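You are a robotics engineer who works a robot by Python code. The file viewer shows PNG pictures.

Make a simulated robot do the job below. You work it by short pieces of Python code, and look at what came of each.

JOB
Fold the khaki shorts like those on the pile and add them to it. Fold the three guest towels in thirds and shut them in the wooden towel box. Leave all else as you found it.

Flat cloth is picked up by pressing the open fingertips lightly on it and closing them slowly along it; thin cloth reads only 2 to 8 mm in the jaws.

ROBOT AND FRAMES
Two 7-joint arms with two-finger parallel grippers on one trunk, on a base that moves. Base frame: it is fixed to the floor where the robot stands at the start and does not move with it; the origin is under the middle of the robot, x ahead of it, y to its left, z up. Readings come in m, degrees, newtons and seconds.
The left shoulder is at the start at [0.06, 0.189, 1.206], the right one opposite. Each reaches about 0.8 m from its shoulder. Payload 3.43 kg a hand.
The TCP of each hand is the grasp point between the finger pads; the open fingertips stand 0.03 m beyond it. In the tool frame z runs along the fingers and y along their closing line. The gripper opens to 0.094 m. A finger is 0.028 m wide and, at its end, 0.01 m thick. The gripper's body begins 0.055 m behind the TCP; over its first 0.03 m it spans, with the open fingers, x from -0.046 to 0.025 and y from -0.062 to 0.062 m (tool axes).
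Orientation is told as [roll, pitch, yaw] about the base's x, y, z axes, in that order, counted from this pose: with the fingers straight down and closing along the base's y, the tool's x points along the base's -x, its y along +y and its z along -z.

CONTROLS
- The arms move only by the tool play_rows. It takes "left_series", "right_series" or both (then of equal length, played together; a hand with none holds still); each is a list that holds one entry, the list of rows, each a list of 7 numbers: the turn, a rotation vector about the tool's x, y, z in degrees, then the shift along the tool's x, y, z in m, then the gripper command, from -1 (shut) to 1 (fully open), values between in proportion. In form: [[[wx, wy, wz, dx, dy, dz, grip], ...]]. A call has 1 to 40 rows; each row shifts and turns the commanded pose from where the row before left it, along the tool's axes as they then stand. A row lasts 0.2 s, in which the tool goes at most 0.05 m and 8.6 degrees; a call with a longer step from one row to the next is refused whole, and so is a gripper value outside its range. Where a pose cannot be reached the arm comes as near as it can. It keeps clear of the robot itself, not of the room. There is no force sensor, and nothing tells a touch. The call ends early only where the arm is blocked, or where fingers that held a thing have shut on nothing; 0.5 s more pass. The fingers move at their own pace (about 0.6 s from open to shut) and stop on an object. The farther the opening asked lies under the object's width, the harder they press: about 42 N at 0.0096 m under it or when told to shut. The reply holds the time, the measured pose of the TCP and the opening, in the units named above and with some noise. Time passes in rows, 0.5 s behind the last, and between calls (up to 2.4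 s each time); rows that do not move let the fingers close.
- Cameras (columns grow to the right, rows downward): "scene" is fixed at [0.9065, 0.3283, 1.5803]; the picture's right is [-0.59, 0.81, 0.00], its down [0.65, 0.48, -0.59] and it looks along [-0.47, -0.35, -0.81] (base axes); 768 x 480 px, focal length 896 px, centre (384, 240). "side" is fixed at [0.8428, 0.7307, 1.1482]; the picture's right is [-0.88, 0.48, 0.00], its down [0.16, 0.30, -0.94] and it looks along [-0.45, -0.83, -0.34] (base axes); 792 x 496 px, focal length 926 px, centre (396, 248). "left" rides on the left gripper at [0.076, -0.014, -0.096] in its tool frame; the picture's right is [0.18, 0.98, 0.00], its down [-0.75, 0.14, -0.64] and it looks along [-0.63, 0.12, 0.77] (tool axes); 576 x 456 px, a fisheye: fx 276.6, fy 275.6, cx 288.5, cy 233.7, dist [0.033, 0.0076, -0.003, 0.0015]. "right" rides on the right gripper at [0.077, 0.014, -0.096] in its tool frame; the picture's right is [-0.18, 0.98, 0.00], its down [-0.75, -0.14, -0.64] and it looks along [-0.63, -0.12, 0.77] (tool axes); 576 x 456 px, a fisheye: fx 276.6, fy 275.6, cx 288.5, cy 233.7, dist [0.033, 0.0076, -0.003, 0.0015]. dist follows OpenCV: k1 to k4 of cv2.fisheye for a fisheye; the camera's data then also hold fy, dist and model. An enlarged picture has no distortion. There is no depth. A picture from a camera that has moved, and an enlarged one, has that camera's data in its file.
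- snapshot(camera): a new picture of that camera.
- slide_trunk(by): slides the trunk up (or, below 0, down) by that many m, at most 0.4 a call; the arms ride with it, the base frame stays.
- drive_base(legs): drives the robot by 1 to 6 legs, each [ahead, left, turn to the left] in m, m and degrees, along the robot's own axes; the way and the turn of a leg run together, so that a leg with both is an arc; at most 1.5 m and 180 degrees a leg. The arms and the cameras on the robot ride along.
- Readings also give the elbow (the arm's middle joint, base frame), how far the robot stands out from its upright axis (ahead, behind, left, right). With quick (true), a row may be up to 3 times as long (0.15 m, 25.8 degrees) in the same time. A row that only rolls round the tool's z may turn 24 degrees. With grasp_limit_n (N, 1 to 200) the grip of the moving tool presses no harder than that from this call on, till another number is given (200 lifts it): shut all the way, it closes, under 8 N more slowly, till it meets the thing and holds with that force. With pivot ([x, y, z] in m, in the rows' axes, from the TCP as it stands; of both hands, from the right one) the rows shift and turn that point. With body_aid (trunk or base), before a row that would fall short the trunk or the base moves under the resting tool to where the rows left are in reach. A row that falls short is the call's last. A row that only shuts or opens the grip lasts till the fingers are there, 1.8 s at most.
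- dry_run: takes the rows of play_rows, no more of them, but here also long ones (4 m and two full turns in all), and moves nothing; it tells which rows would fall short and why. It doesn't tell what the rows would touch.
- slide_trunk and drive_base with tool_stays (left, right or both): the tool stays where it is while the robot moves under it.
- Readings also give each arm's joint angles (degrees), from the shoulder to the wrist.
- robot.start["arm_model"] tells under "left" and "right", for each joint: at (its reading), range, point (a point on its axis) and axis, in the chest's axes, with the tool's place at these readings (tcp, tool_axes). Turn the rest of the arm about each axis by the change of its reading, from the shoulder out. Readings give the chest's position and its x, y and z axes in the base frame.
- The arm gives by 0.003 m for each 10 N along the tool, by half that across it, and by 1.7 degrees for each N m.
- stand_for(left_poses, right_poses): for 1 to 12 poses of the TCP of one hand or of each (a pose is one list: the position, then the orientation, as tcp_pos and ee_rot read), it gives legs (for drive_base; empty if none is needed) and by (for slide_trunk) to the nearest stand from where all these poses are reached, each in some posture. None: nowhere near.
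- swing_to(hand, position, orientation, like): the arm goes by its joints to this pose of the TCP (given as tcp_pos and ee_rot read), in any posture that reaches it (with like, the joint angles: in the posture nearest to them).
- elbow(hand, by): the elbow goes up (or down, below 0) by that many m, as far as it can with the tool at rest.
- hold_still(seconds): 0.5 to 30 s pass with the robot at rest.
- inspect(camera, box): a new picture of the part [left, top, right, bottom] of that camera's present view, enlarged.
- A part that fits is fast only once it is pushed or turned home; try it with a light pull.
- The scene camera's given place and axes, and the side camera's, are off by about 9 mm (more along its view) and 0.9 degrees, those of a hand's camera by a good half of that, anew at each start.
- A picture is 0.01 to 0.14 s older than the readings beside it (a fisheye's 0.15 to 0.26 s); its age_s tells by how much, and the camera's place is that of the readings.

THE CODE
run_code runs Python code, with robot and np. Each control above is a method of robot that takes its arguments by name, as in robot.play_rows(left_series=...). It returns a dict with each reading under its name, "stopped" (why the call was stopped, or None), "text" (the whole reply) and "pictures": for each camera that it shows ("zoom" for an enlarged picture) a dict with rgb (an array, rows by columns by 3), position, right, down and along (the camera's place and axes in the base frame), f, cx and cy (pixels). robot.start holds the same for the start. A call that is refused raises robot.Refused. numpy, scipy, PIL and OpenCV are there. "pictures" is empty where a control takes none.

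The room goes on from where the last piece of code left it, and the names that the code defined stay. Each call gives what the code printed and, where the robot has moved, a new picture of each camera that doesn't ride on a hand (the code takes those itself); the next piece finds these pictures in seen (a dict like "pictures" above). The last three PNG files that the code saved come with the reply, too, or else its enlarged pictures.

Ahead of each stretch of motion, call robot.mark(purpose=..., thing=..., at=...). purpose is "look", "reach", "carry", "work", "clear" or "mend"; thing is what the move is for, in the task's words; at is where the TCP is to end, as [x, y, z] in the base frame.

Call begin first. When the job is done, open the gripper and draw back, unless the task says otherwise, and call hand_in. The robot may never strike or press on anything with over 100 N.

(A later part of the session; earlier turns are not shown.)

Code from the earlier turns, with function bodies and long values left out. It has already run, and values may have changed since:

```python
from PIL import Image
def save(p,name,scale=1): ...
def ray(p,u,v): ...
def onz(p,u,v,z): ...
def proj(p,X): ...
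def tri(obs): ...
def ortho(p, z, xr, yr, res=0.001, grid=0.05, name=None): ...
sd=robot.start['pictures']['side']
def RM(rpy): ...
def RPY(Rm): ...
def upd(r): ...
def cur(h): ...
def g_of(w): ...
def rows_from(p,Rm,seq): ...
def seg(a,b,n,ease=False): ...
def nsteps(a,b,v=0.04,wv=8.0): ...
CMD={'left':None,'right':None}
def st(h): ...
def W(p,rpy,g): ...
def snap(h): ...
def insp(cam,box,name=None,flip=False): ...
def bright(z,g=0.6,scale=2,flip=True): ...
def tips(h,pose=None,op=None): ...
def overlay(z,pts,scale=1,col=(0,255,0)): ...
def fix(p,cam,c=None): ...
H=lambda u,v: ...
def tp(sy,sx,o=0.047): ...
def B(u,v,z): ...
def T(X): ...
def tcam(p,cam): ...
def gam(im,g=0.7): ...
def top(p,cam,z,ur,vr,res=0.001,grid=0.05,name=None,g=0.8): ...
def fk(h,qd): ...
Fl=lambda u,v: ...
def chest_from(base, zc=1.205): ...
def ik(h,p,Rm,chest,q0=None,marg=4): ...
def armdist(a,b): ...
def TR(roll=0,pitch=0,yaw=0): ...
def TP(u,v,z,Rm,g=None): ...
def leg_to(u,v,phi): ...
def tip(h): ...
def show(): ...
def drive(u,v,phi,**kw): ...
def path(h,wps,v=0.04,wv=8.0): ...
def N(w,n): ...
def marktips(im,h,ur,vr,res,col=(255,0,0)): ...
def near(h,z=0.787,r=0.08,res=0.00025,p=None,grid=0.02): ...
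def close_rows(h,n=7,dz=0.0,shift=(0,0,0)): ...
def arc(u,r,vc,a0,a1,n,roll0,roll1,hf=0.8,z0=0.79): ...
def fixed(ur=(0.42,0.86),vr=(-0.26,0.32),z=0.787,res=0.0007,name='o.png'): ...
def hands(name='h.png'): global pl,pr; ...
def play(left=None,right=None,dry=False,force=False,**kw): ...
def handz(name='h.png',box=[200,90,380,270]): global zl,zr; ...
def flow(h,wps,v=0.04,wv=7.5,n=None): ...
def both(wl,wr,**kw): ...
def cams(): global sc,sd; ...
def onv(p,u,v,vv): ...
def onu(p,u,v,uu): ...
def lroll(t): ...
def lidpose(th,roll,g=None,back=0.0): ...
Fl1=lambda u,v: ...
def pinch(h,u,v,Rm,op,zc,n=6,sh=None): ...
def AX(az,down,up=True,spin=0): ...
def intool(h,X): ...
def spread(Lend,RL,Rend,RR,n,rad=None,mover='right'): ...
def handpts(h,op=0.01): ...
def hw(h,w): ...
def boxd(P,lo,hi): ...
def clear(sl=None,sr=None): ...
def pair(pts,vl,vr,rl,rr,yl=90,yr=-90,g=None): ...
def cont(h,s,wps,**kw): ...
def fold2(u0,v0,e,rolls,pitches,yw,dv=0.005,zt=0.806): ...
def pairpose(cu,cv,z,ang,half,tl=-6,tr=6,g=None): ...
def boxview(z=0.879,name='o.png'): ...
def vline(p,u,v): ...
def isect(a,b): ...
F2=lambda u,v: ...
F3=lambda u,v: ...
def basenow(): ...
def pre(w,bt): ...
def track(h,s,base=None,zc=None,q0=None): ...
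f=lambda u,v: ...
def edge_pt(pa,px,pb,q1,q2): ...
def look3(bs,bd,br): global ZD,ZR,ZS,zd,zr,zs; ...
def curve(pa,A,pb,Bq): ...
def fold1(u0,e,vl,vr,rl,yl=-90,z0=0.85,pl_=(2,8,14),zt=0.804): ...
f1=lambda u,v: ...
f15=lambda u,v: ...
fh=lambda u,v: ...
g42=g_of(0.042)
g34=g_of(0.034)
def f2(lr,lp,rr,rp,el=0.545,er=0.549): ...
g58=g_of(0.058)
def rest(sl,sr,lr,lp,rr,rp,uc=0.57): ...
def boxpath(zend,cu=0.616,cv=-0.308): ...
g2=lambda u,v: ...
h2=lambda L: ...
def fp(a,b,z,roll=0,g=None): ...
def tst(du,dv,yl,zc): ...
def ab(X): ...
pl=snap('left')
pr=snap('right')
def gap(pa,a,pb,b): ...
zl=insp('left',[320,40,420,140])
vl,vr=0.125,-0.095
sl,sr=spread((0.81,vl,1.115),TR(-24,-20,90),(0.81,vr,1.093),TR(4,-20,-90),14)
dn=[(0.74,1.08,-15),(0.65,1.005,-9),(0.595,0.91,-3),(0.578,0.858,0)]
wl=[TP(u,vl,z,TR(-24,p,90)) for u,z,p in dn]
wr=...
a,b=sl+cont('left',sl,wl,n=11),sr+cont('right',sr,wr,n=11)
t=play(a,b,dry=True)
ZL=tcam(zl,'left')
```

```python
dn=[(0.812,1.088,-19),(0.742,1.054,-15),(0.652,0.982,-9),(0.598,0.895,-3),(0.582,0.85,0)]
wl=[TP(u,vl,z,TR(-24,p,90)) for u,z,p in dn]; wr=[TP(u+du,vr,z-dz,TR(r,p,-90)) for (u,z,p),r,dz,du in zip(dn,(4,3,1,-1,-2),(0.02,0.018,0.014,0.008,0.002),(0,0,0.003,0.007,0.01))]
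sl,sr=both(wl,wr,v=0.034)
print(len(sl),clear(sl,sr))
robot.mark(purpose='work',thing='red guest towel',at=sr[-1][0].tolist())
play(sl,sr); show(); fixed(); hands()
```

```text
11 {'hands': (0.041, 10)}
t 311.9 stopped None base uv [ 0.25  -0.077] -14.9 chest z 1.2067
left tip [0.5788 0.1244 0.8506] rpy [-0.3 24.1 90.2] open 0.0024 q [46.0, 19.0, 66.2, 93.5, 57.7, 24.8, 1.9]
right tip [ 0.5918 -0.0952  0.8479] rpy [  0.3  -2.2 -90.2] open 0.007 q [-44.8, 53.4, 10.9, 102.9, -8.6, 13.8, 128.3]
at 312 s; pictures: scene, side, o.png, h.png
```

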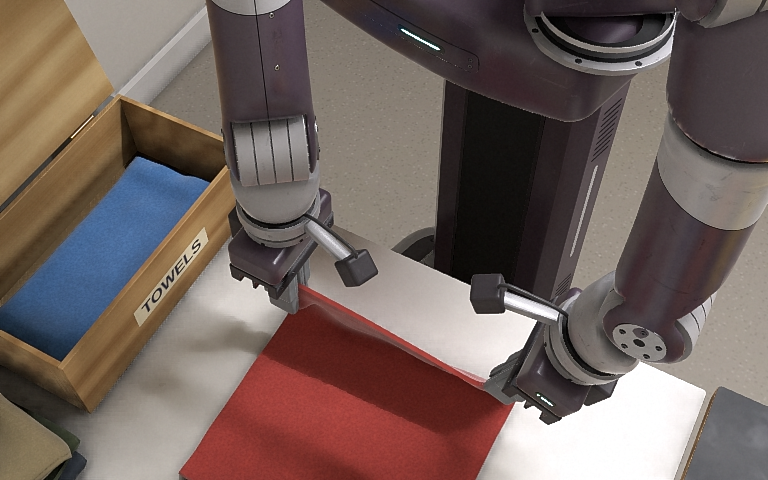

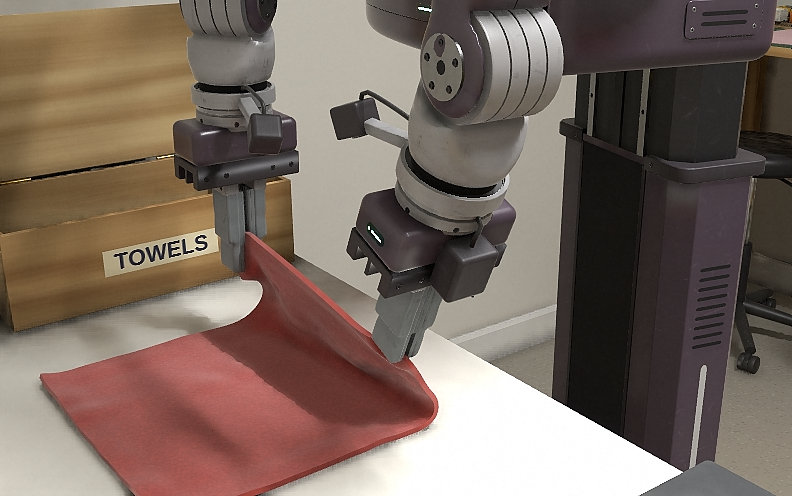

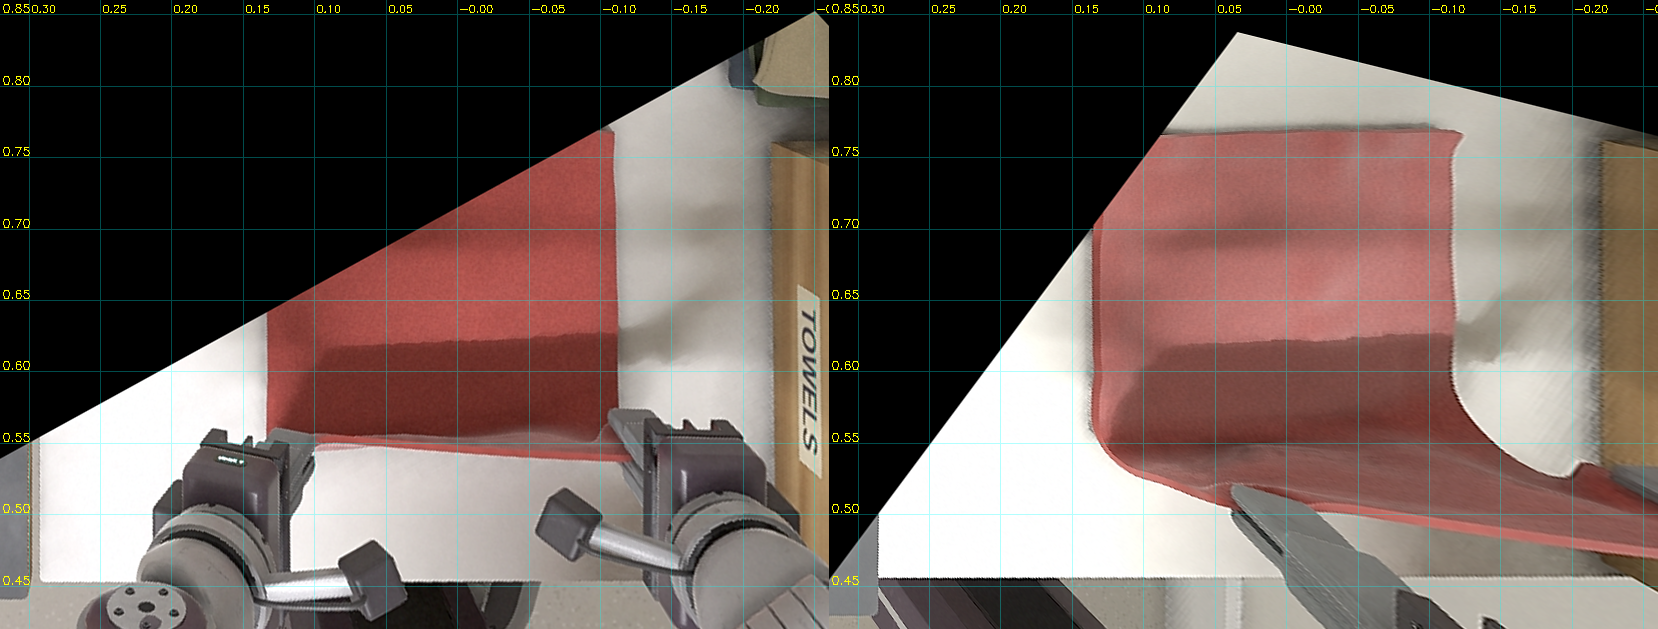

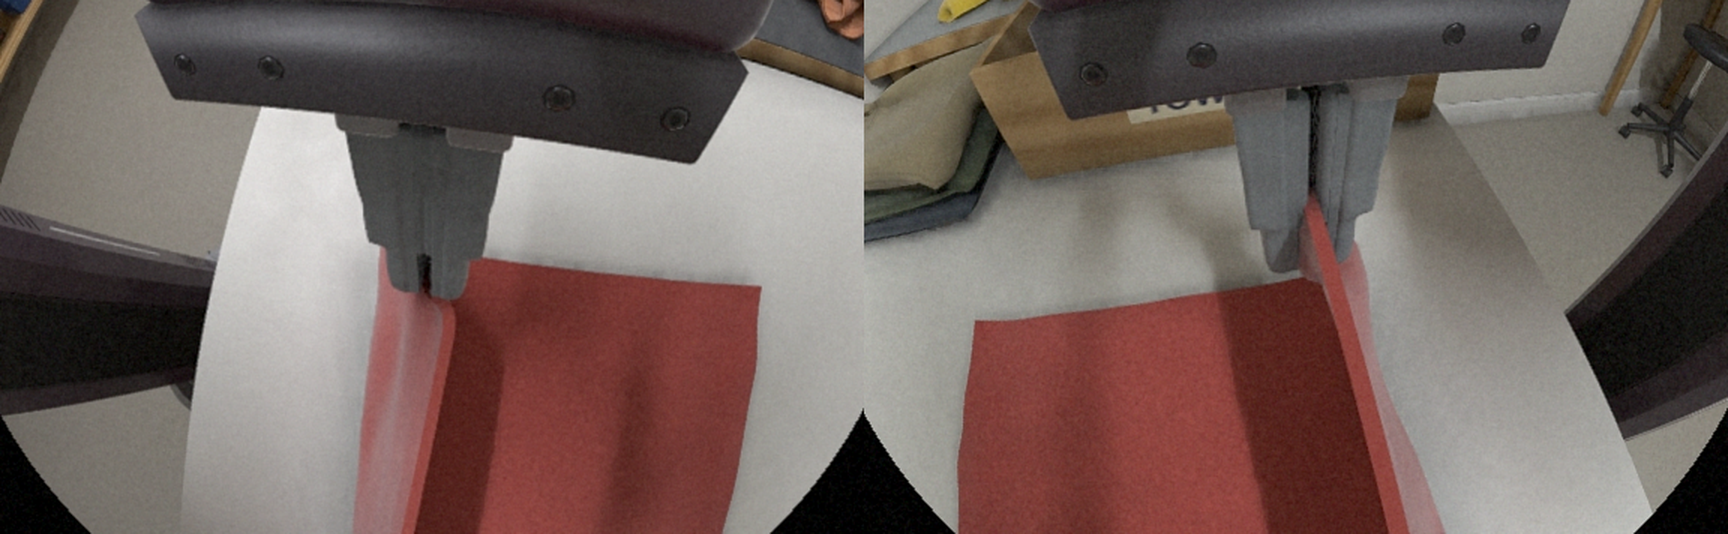

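```python
CMD['left']=None
wl=[TP(u,v,z,TR(-26,p,90)) for u,v,z,p in((0.602,0.123,0.843,2),(0.628,0.122,0.823,8),(0.642,0.122,0.807,13))]
wr=[TP(u,v,z,TR(r,p,-90)) for u,v,z,r,p in((0.603,-0.096,0.84,-3,1),(0.616,-0.097,0.822,-4,5),(0.624,-0.097,0.804,-5,10))]
sl,sr=both(wl,wr,v=0.02)
print(len(sl),clear(sl,sr))
robot.mark(purpose='work',thing='red guest towel',at=sr[-1][0].tolist())
play(sl,sr); show(); fixed(); hands()
a=top(pl,'left',0.787,(0.52,0.82),(0.0,0.18),0.0004,0.02); b=top(pr,'right',0.787,(0.52,0.82),(-0.15,0.03),0.0004,0.02)
Image.fromarray(np.hstack([a[:750],b[:750]])).save('z1.png')
```

```text
5 {'hands': (0.034, 4), 'Lz': (0.016, 4), 'Rz': (0.018, 4)}
t 314.3 stopped None base uv [ 0.25  -0.077] -14.9 chest z 1.2066
left tip [0.6435 0.1214 0.807 ] rpy [13.1 25.7 90. ] open 0.0024 q [36.3, 49.3, 41.0, 79.3, 31.3, 36.9, 36.2]
right tip [ 0.6252 -0.0973  0.8044] rpy [-10.1  -5.1 -90. ] open 0.007 q [-41.1, 70.0, 4.4, 82.1, -0.2, 34.6, 116.6]
at 314 s; pictures: scene, side, o.png, h.png, z1.png
```

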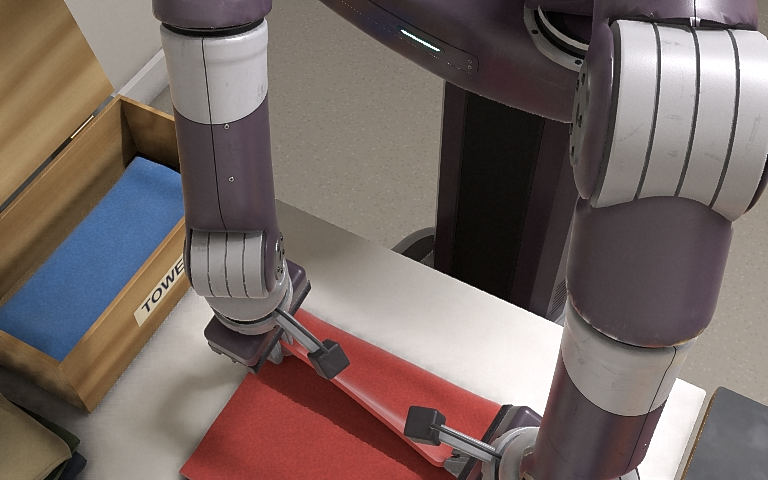

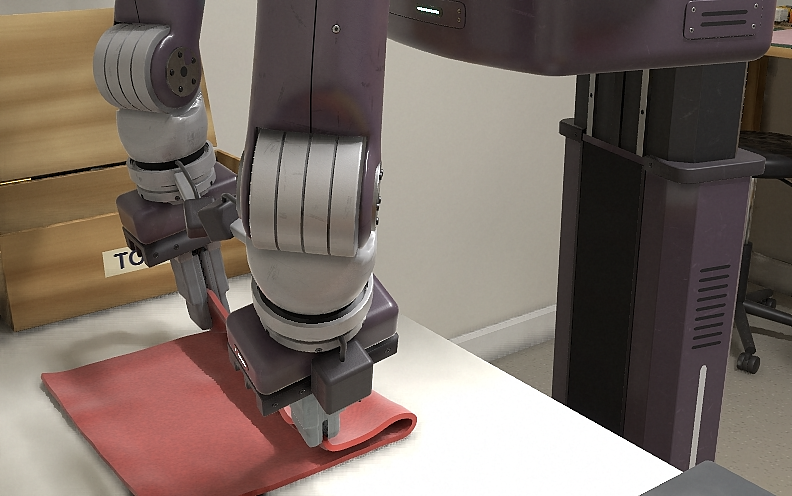

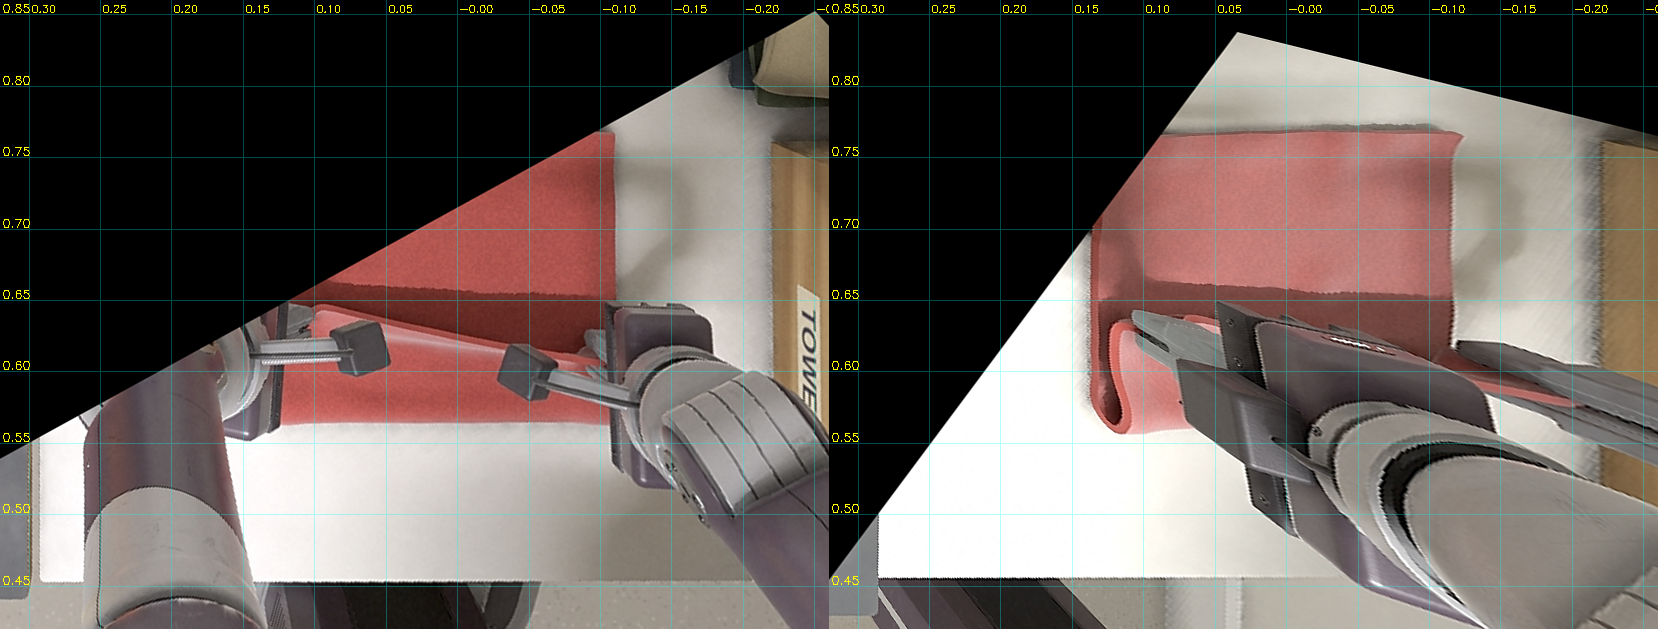

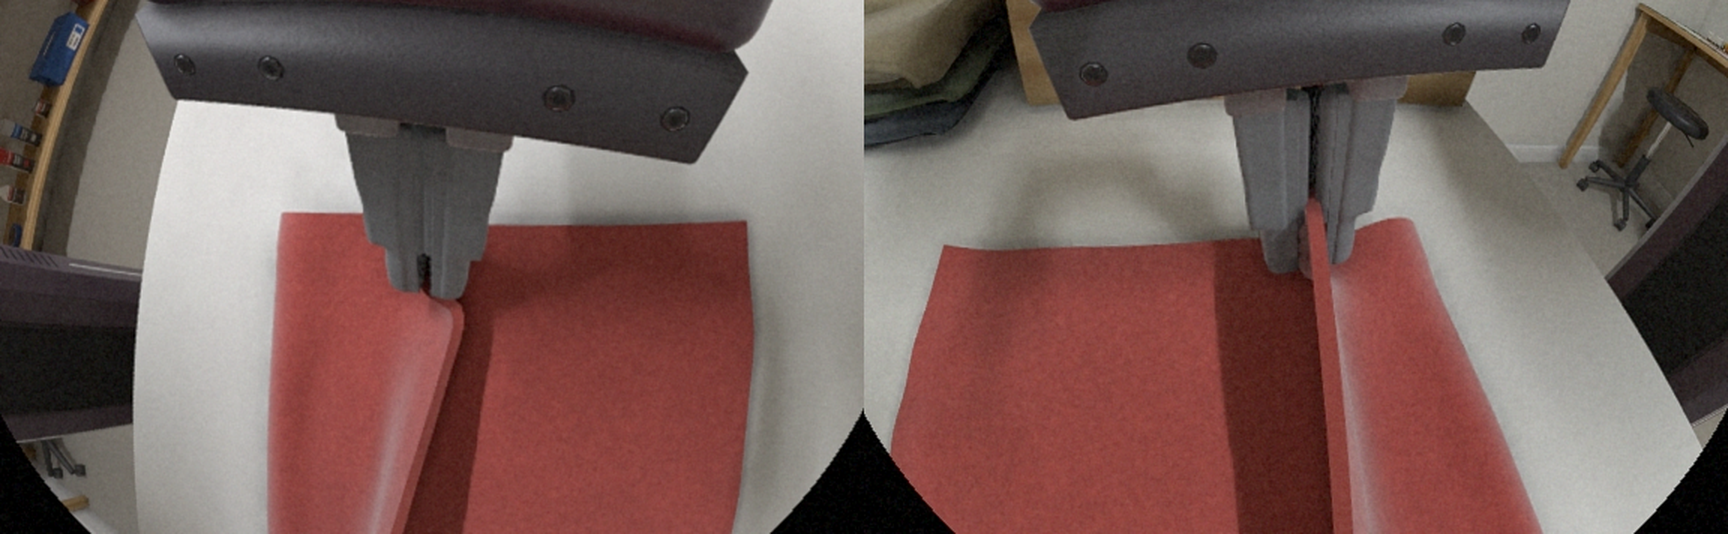

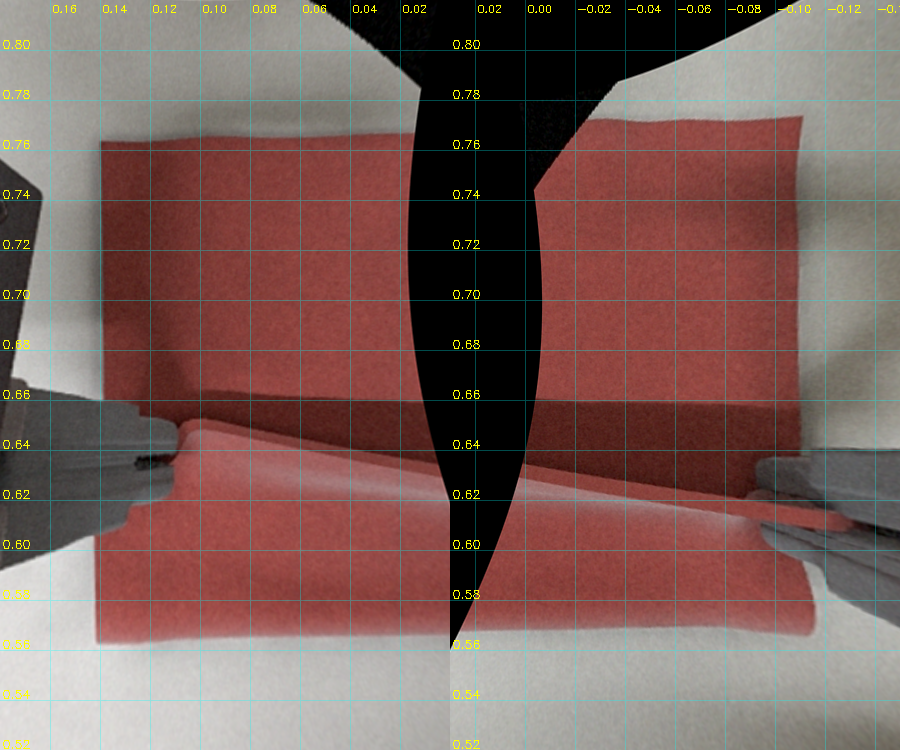

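```python
RL2,RR2=TR(-11,0,92),TR(11,0,-88)
sl=path('left',[N(TP(0.658,0.122,0.808,TR(-26,12,90),g42),3)]); sr=path('right',[N(TP(0.642,-0.097,0.806,TR(-5,10,-90),g42),3)])
wl=[TP(0.69,0.122,0.826,TR(-22,8,91)),TP(0.741,0.121,0.813,RL2),TP(0.7495,0.1205,0.797,RL2)]
wr=[TP(0.684,-0.095,0.826,TR(1,6,-89)),TP(0.748,-0.09,0.813,RR2),TP(0.7575,-0.090,0.798,RR2)]
sl+=cont('left',sl,wl,n=6); sr+=cont('right',sr,wr,n=6)
sl+=cont('left',sl,[TP(0.7495,0.1205,0.7845,RL2)],n=1); sr+=cont('right',sr,[TP(0.7575,-0.090,0.7855,RR2)],n=1)
print(len(sl),len(sr),clear(sl,sr))
robot.mark(purpose='reach',thing='red guest towel',at=sr[-1][0].tolist())
play(sl,sr); show(); fixed(); handz()
```

```text
10 10 {'hands': (0.029, 9), 'Lz': (-0.001, 9), 'Rz': (-0.0, 9)}
t 317.0 stopped None base uv [ 0.25  -0.077] -14.9 chest z 1.207
left tip [0.7517 0.12   0.7862] rpy [ 0.7 10.7 91.8] open 0.0424 q [25.8, 54.0, 35.8, 72.9, 28.7, 22.1, 53.9]
right tip [ 0.7585 -0.0906  0.7875] rpy [  0.3  11.2 -88.2] open 0.0421 q [-30.7, 84.4, -1.3, 57.9, 18.0, 37.3, 89.6]
at 317 s; pictures: scene, side, o.png, h.png
```

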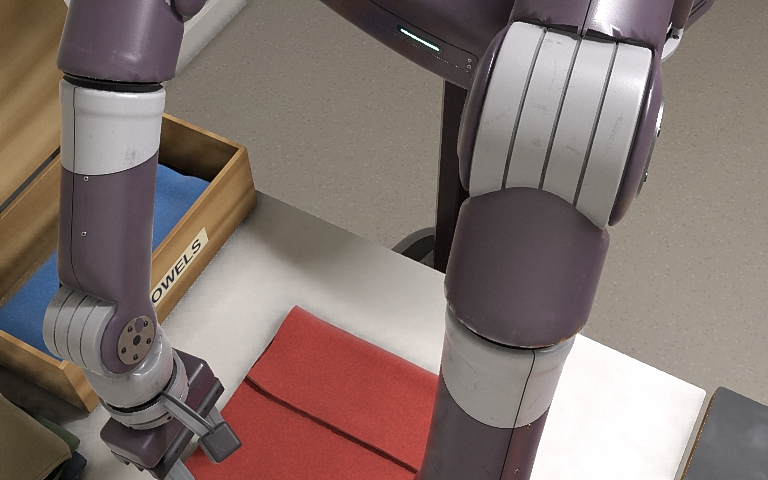

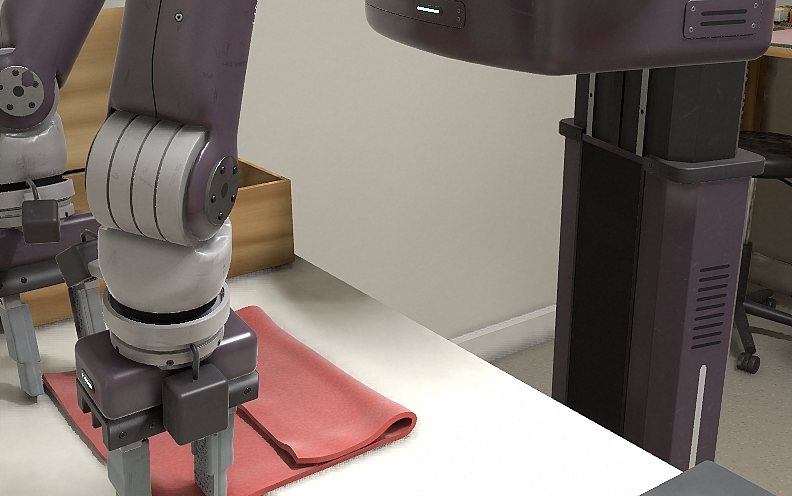

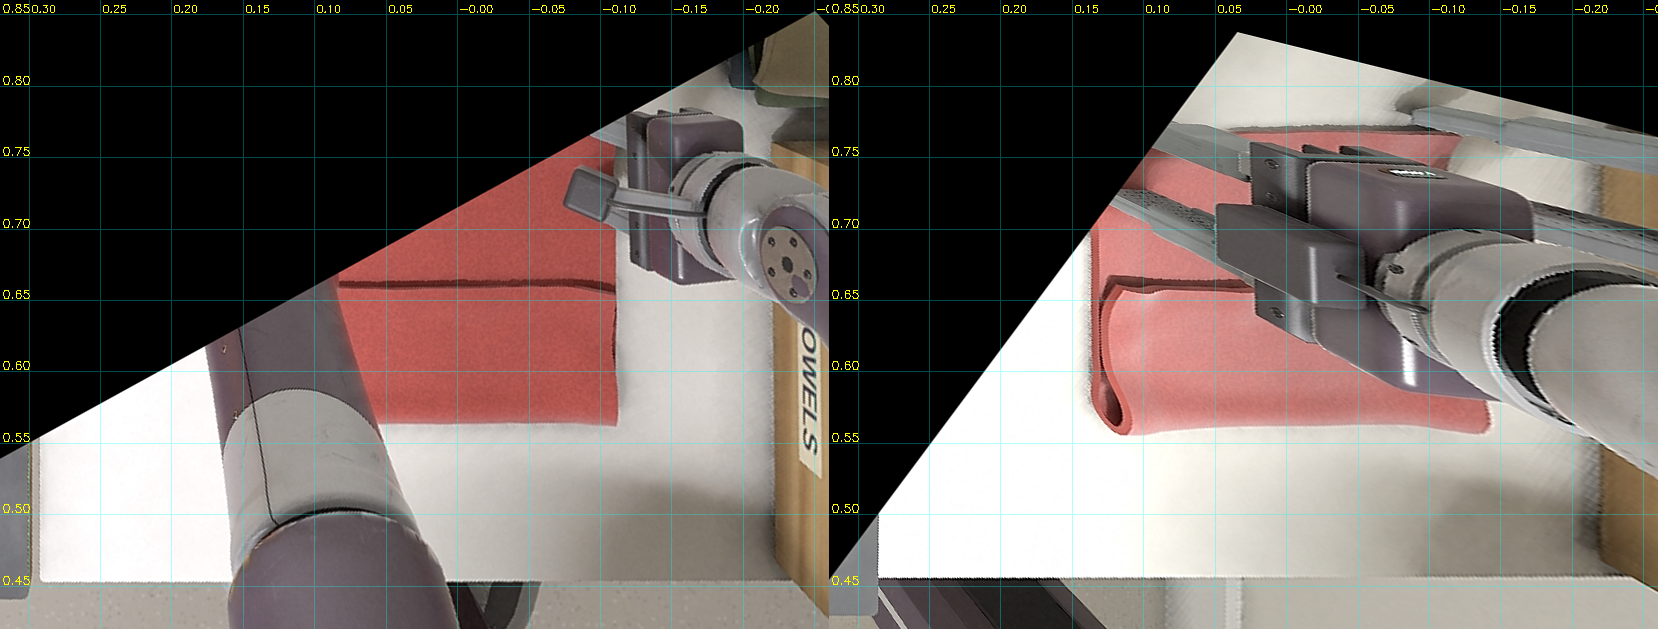

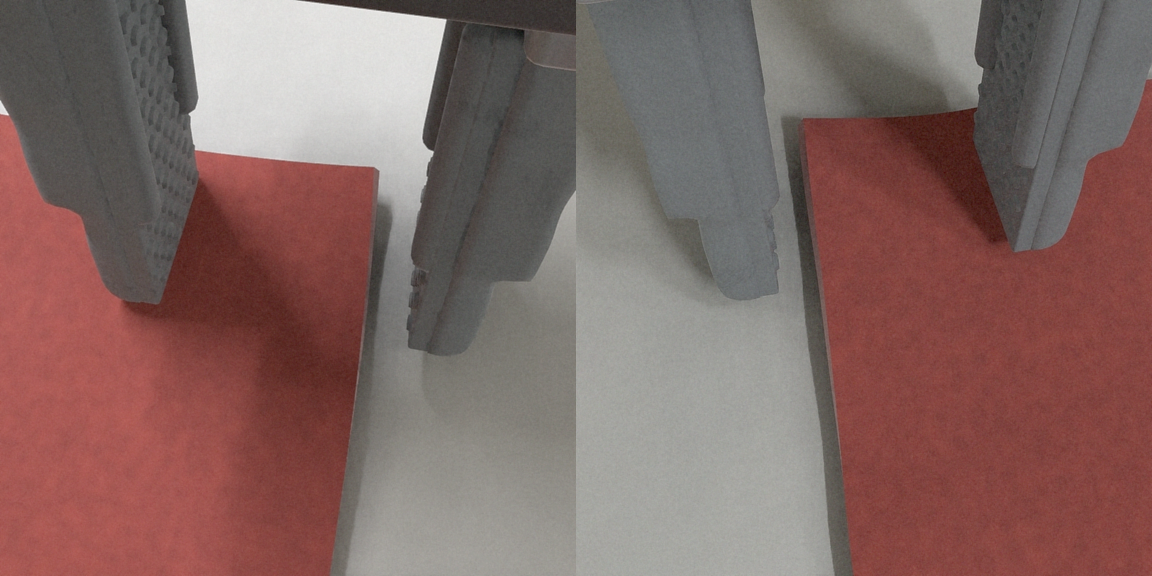

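```python
sl=close_rows('left',6,0.0,(-0.018,-0.0006,0))[:-1]; sr=close_rows('right',6,-0.0003,(-0.018,-0.0006,0))[:-1]
robot.mark(purpose='reach',thing='red guest towel',at=sr[-1][0].tolist())
play(sl,sr); show(); handz()
tl_,tr_=T(sl[-1][0]+sl[-1][1][:,2]*.03),T(sr[-1][0]+sr[-1][1][:,2]*.03)
def f2r(lr,lp,rr,rp,el=0.603,er=0.602):
    wl=fold2(tl_[0],tl_[1],el,lr,lp,92,dv=-0.003); wr=fold2(tr_[0],tr_[1],er,rr,rp,-88,dv=-0.003)
    return both(wl,wr,v=0.022)
def rest(sl,sr,lr,lp,rr,rp,uc=0.617):
    sl=sl+cont('left',sl,[TP(0.569,0.117,0.808,TR(lr,lp,92),g34)],n=3); sr=sr+cont('right',sr,[TP(0.568,-0.093,0.808,TR(rr,rp,-88),g34)],n=3)
    wl=[TP(0.56,0.118,0.837,TR(lr,lp*.8,84)),TP(uc,0.115,0.835,TR(-6,0,2),g58)]
    wr=[TP(0.56,-0.093,0.837,TR(rr,rp*.8,-80)),TP(uc,-0.089,0.835,TR(7,0,2),g58)]
    n=max(len(cont('left',sl,wl,wv=8.3)),len(cont('right',sr,wr,wv=8.3)))
    return sl+cont('left',sl,wl,n=n),sr+cont('right',sr,wr,n=n)
for lr,lp,rr,rp in(((-12,-13,-14,-15),(0,-8,-16,-22),(11,13,15,16),(0,-6,-13,-20)),((-12,-14,-16,-18),(0,-5,-10,-14),(11,13,15,16),(0,-6,-13,-20))):
    sl,sr=f2r(lr,lp,rr,rp); a,b=rest(sl,sr,lr[-1],lp[-1],rr[-1],rp[-1])
    print(len(a),clear(a,b),play(a,b,dry=True)[:230]); print([x[0][2:].tolist() for x in track('left',a)][::4]); print([x[0][2:].tolist() for x in track('right',b)][::4])
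```

```text
!! left off by [ 0.0036 -0.0001  0.002 ]
!! right off by [0.0019 0.0002 0.0038]
t 318.5 stopped None base uv [ 0.25  -0.077] -14.9 chest z 1.2069
left tip [0.735  0.1197 0.7864] rpy [ 0.5 10.4 91.8] open 0.0041 q [26.1, 50.9, 39.3, 75.2, 32.2, 19.5, 49.9]
right tip [ 0.7416 -0.0906  0.789 ] rpy [  0.9  11.1 -87.8] open 0.0046 q [-31.3, 79.7, 1.6, 64.6, 20.2, 32.0, 87.1]
25 {'hands': (0.031, 0), 'Lz': (0.012, 11), 'Rz': (0.012, 11)} every row is in reach
[[40.0, 76.0, 34.0, 21.0, 48.0], [91.0, 70.0, 74.0, 18.0, 4.0], [91.0, 83.0, 131.0, 31.0, -65.0], [87.0, 97.0, 130.0, 30.0, -76.0], [82.0, 97.0, 116.0, 21.0, -86.0], [73.0, 96.0, 102.0, 12.0, -94.0], [53.0, 100.0, 87.0, 6.0, -96.0]]
[[2.0, 66.0, 20.0, 33.0, 88.0], [48.0, 73.0, 63.0, 11.0, 47.0], [91.0, 55.0, 152.0, 12.0, -36.0], [88.0, 71.0, 155.0, 14.0, -42.0], [70.0, 81.0, 126.0, 12.0, -44.0], [38.0, 94.0, 93.0, 10.0, -44.0], [2.0, 103.0, 32.0, 12.0, -9.0]]
25 {'hands': (0.031, 0), 'Lz': (0.015, 11), 'Rz': (0.012, 11)} every row is in reach
[[40.0, 76.0, 34.0, 21.0, 48.0], [77.0, 76.0, 64.0, 19.0, 13.0], [91.0, 77.0, 101.0, 23.0, -34.0], [86.0, 92.0, 104.0, 22.0, -49.0], [82.0, 93.0, 90.0, 17.0, -59.0], [76.0, 92.0, 77.0, 12.0, -68.0], [60.0, 95.0, 63.0, 7.0, -71.0]]
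[[2.0, 66.0, 20.0, 33.0, 88.0], [48.0, 73.0, 63.0, 11.0, 47.0], [91.0, 55.0, 152.0, 12.0, -36.0], [88.0, 71.0, 155.0, 14.0, -42.0], [70.0, 81.0, 126.0, 12.0, -44.0], [38.0, 94.0, 93.0, 10.0, -44.0], [2.0, 103.0, 32.0, 12.0, -9.0]]
at 319 s; pictures: scene, side, h.png
```

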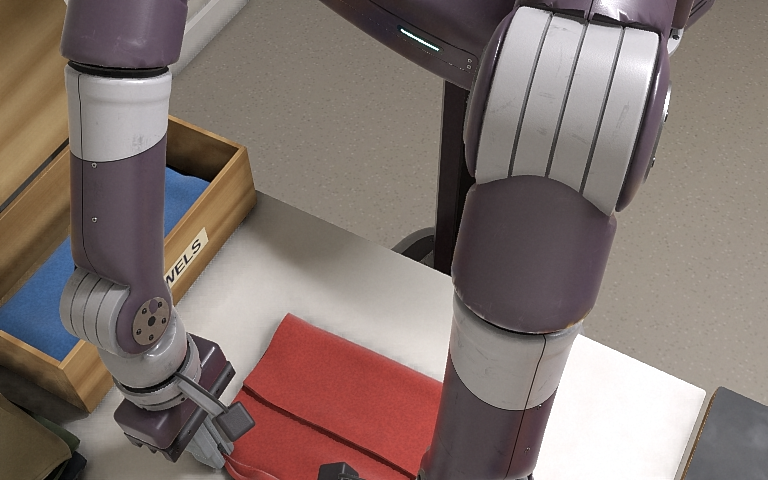

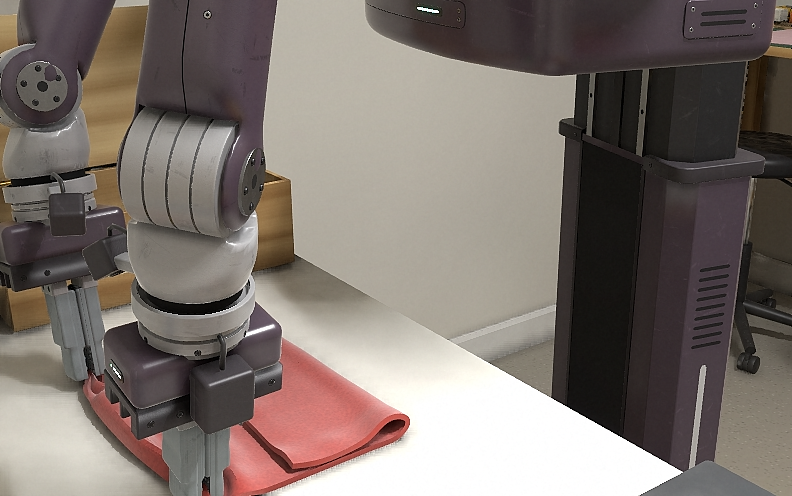

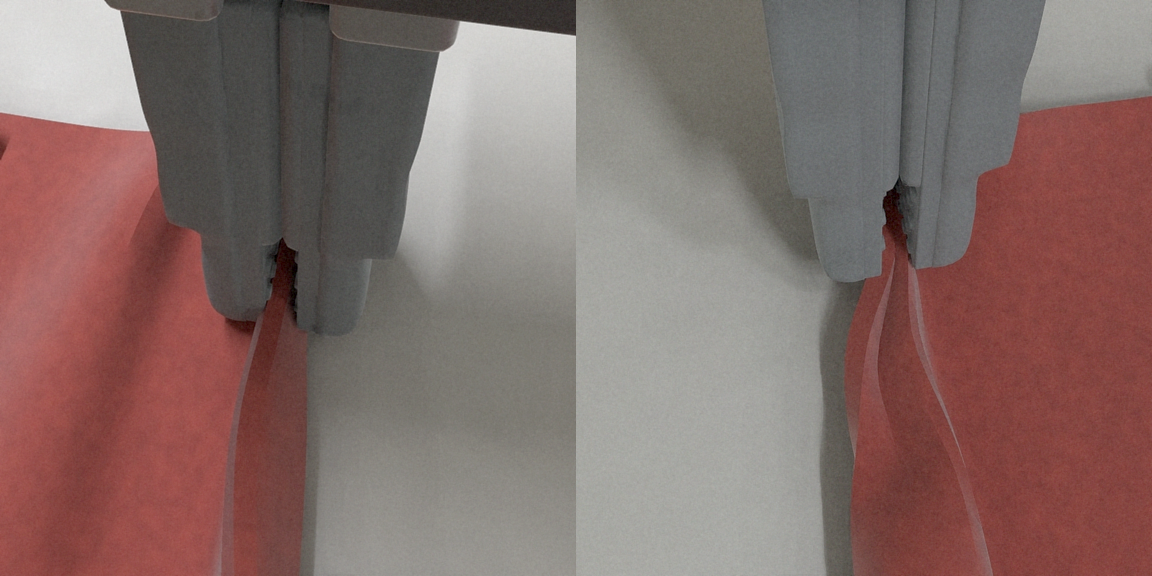

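```python
sl,sr=f2r((-12,-14,-16,-18),(0,-6,-12,-17),(11,13,15,16),(0,-6,-13,-20),el=0.616,er=0.616)
robot.mark(purpose='work',thing='red guest towel',at=sr[-1][0].tolist())
play(sl,sr); show(); fixed(z=0.792); hands()
```

```text
t 320.7 stopped None base uv [ 0.25  -0.077] -14.9 chest z 1.2054
left tip [0.6179 0.1176 0.8058] rpy [-16.1  18.4  91.9] open 0.0041 q [41.9, 9.4, 94.6, 74.2, 103.8, 23.8, -35.6]
right tip [ 0.616  -0.0931  0.8066] rpy [ 20.2  15.3 -88. ] open 0.0046 q [-38.7, 30.8, 67.8, 74.2, 160.8, 18.3, -46.0]
at 321 s; pictures: scene, side, o.png, h.png
```

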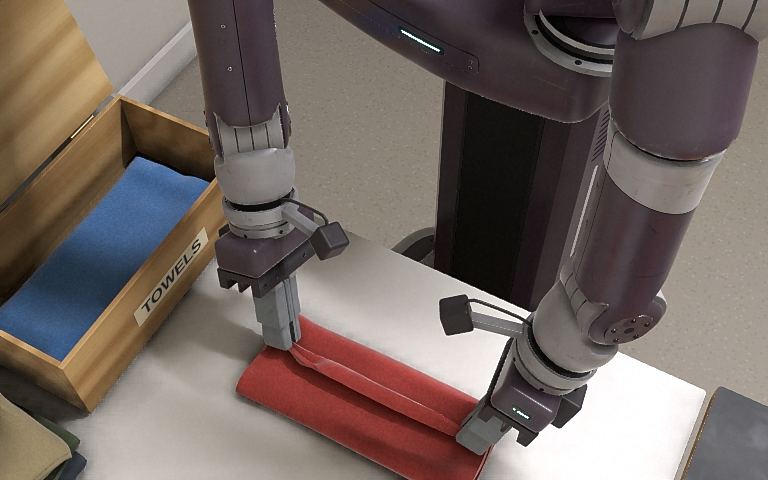

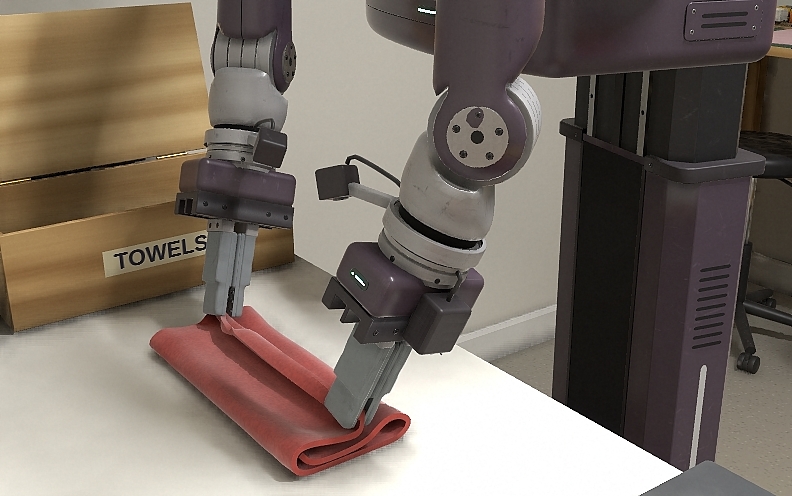

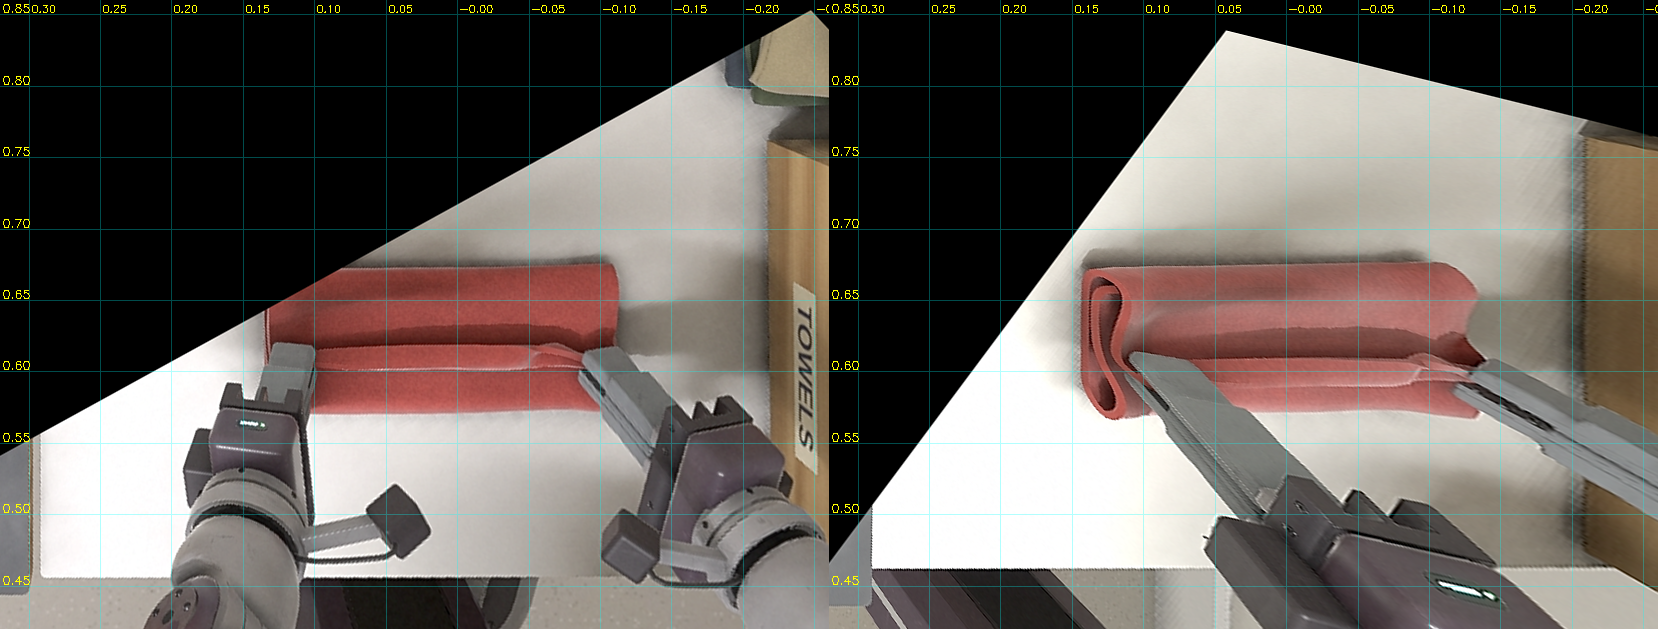

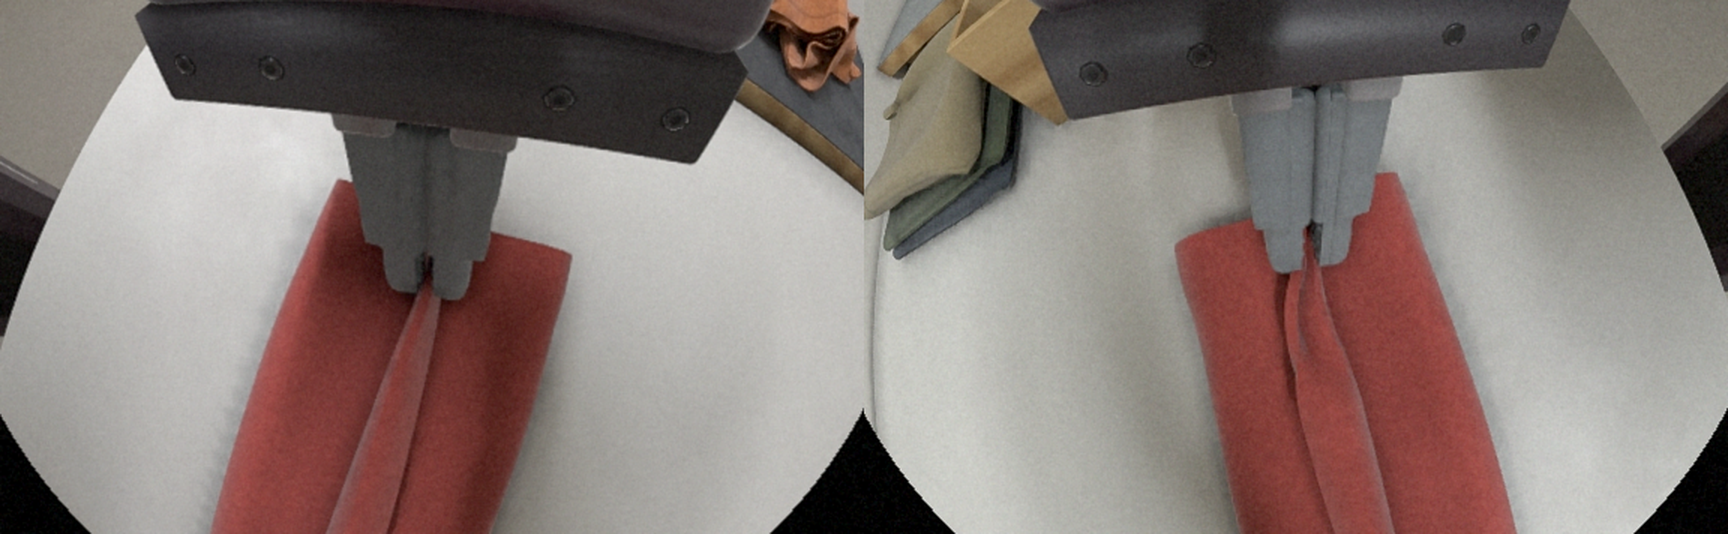

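```python
sl=flow('left',[TP(0.586,0.117,0.812,TR(-17,-10,92),g34)],n=3); sr=flow('right',[TP(0.586,-0.093,0.812,TR(15,-12,-88),g34)],n=3)
wl=[TP(0.58,0.117,0.838,TR(-16,-9,84)),TP(0.621,0.114,0.837,TR(-6,0,1),g58)]
wr=[TP(0.58,-0.093,0.838,TR(15,-10,-80)),TP(0.624,-0.089,0.837,TR(7,0,1),g58)]
n=max(len(cont('left',sl,wl,wv=8.3)),len(cont('right',sr,wr,wv=8.3)))
sl+=cont('left',sl,wl,n=n); sr+=cont('right',sr,wr,n=n)
print(len(sl),len(sr),clear(sl,sr))
robot.mark(purpose='reach',thing='red guest towel',at=sr[-1][0].tolist())
play(sl,sr); show(); hands()
a=top(pl,'left',0.799,(0.53,0.71),(0.01,0.19),0.0004,0.02); b=top(pr,'right',0.799,(0.53,0.71),(-0.15,0.03),0.0004,0.02)
Image.fromarray(np.hstack([a[:450],b[:450]])).save('o.png')
```

```text
16 16 {'hands': (0.036, 6), 'Lz': (0.017, 0), 'Rz': (0.017, 0)}
t 324.5 stopped None base uv [ 0.25  -0.077] -14.9 chest z 1.2082
left tip [0.6224 0.1142 0.8369] rpy [-5.6  0.3  0.8] open 0.0567 q [25.2, 20.0, 64.2, 92.0, 47.5, 7.4, -56.6]
right tip [ 0.6238 -0.0891  0.8383] rpy [ 6.7 -0.2  0.9] open 0.0578 q [-38.6, 63.7, -3.1, 105.6, 29.5, 12.6, -6.1]
at 325 s; pictures: scene, side, h.png, o.png
```

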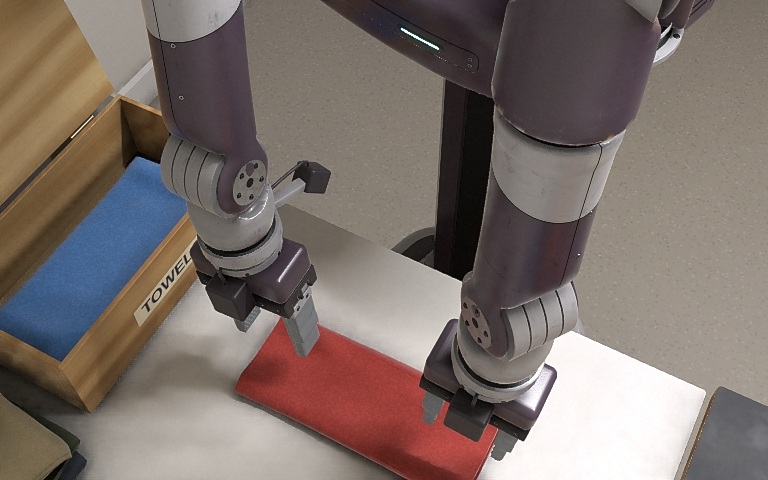

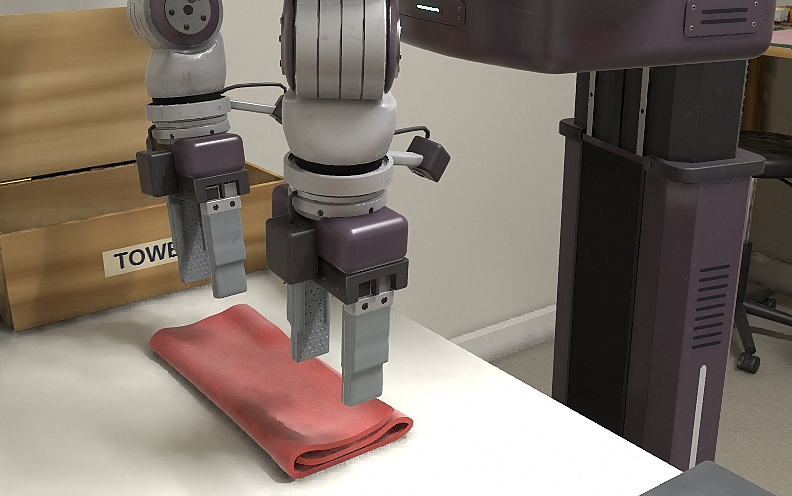

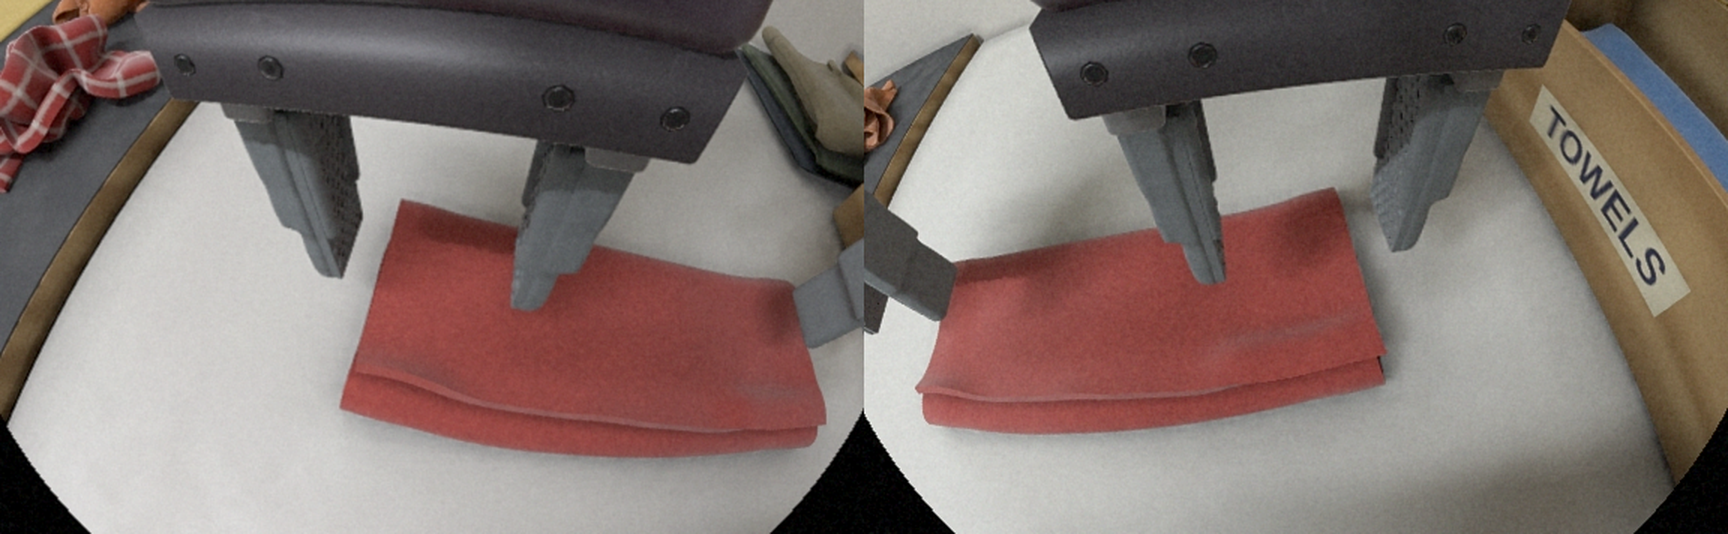

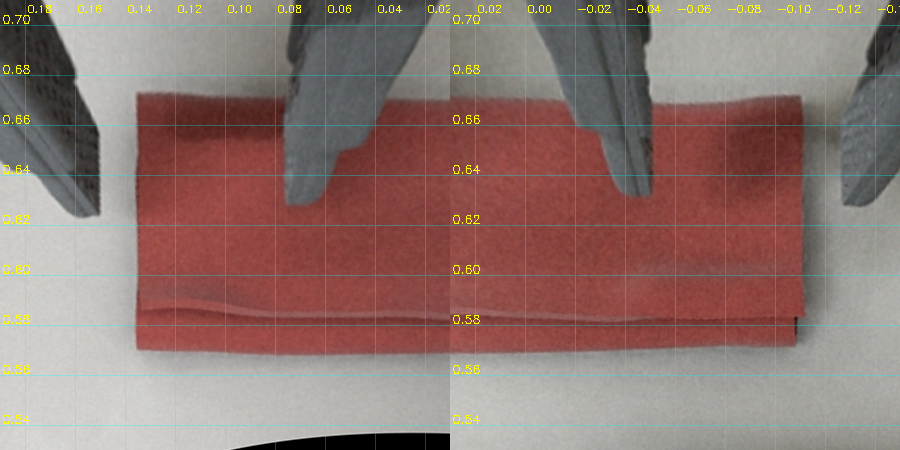

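```python
sl,sr=both([TP(0.622,0.115,0.80,TR(-6,0,0.5)),TP(0.622,0.115,0.7855,TR(-6,0,0.5))],[TP(0.624,-0.0885,0.80,TR(6,0,0.5)),TP(0.624,-0.0885,0.786,TR(6,0,0.5))],v=0.014)
robot.mark(purpose='reach',thing='red guest towel',at=sr[-1][0].tolist())
play(sl,sr); show(); handz()
```

```text
t 325.8 stopped None base uv [ 0.25  -0.077] -14.9 chest z 1.2085
left tip [0.6231 0.1149 0.7874] rpy [-5.8  0.4  0.3] open 0.0567 q [25.6, 26.0, 74.1, 76.5, 50.0, 7.4, -60.1]
right tip [ 0.6244 -0.0888  0.7878] rpy [6.3 0.  0.4] open 0.0578 q [-38.9, 71.3, -1.0, 98.4, 33.7, 10.3, -9.7]
at 326 s; pictures: scene, side, h.png
```

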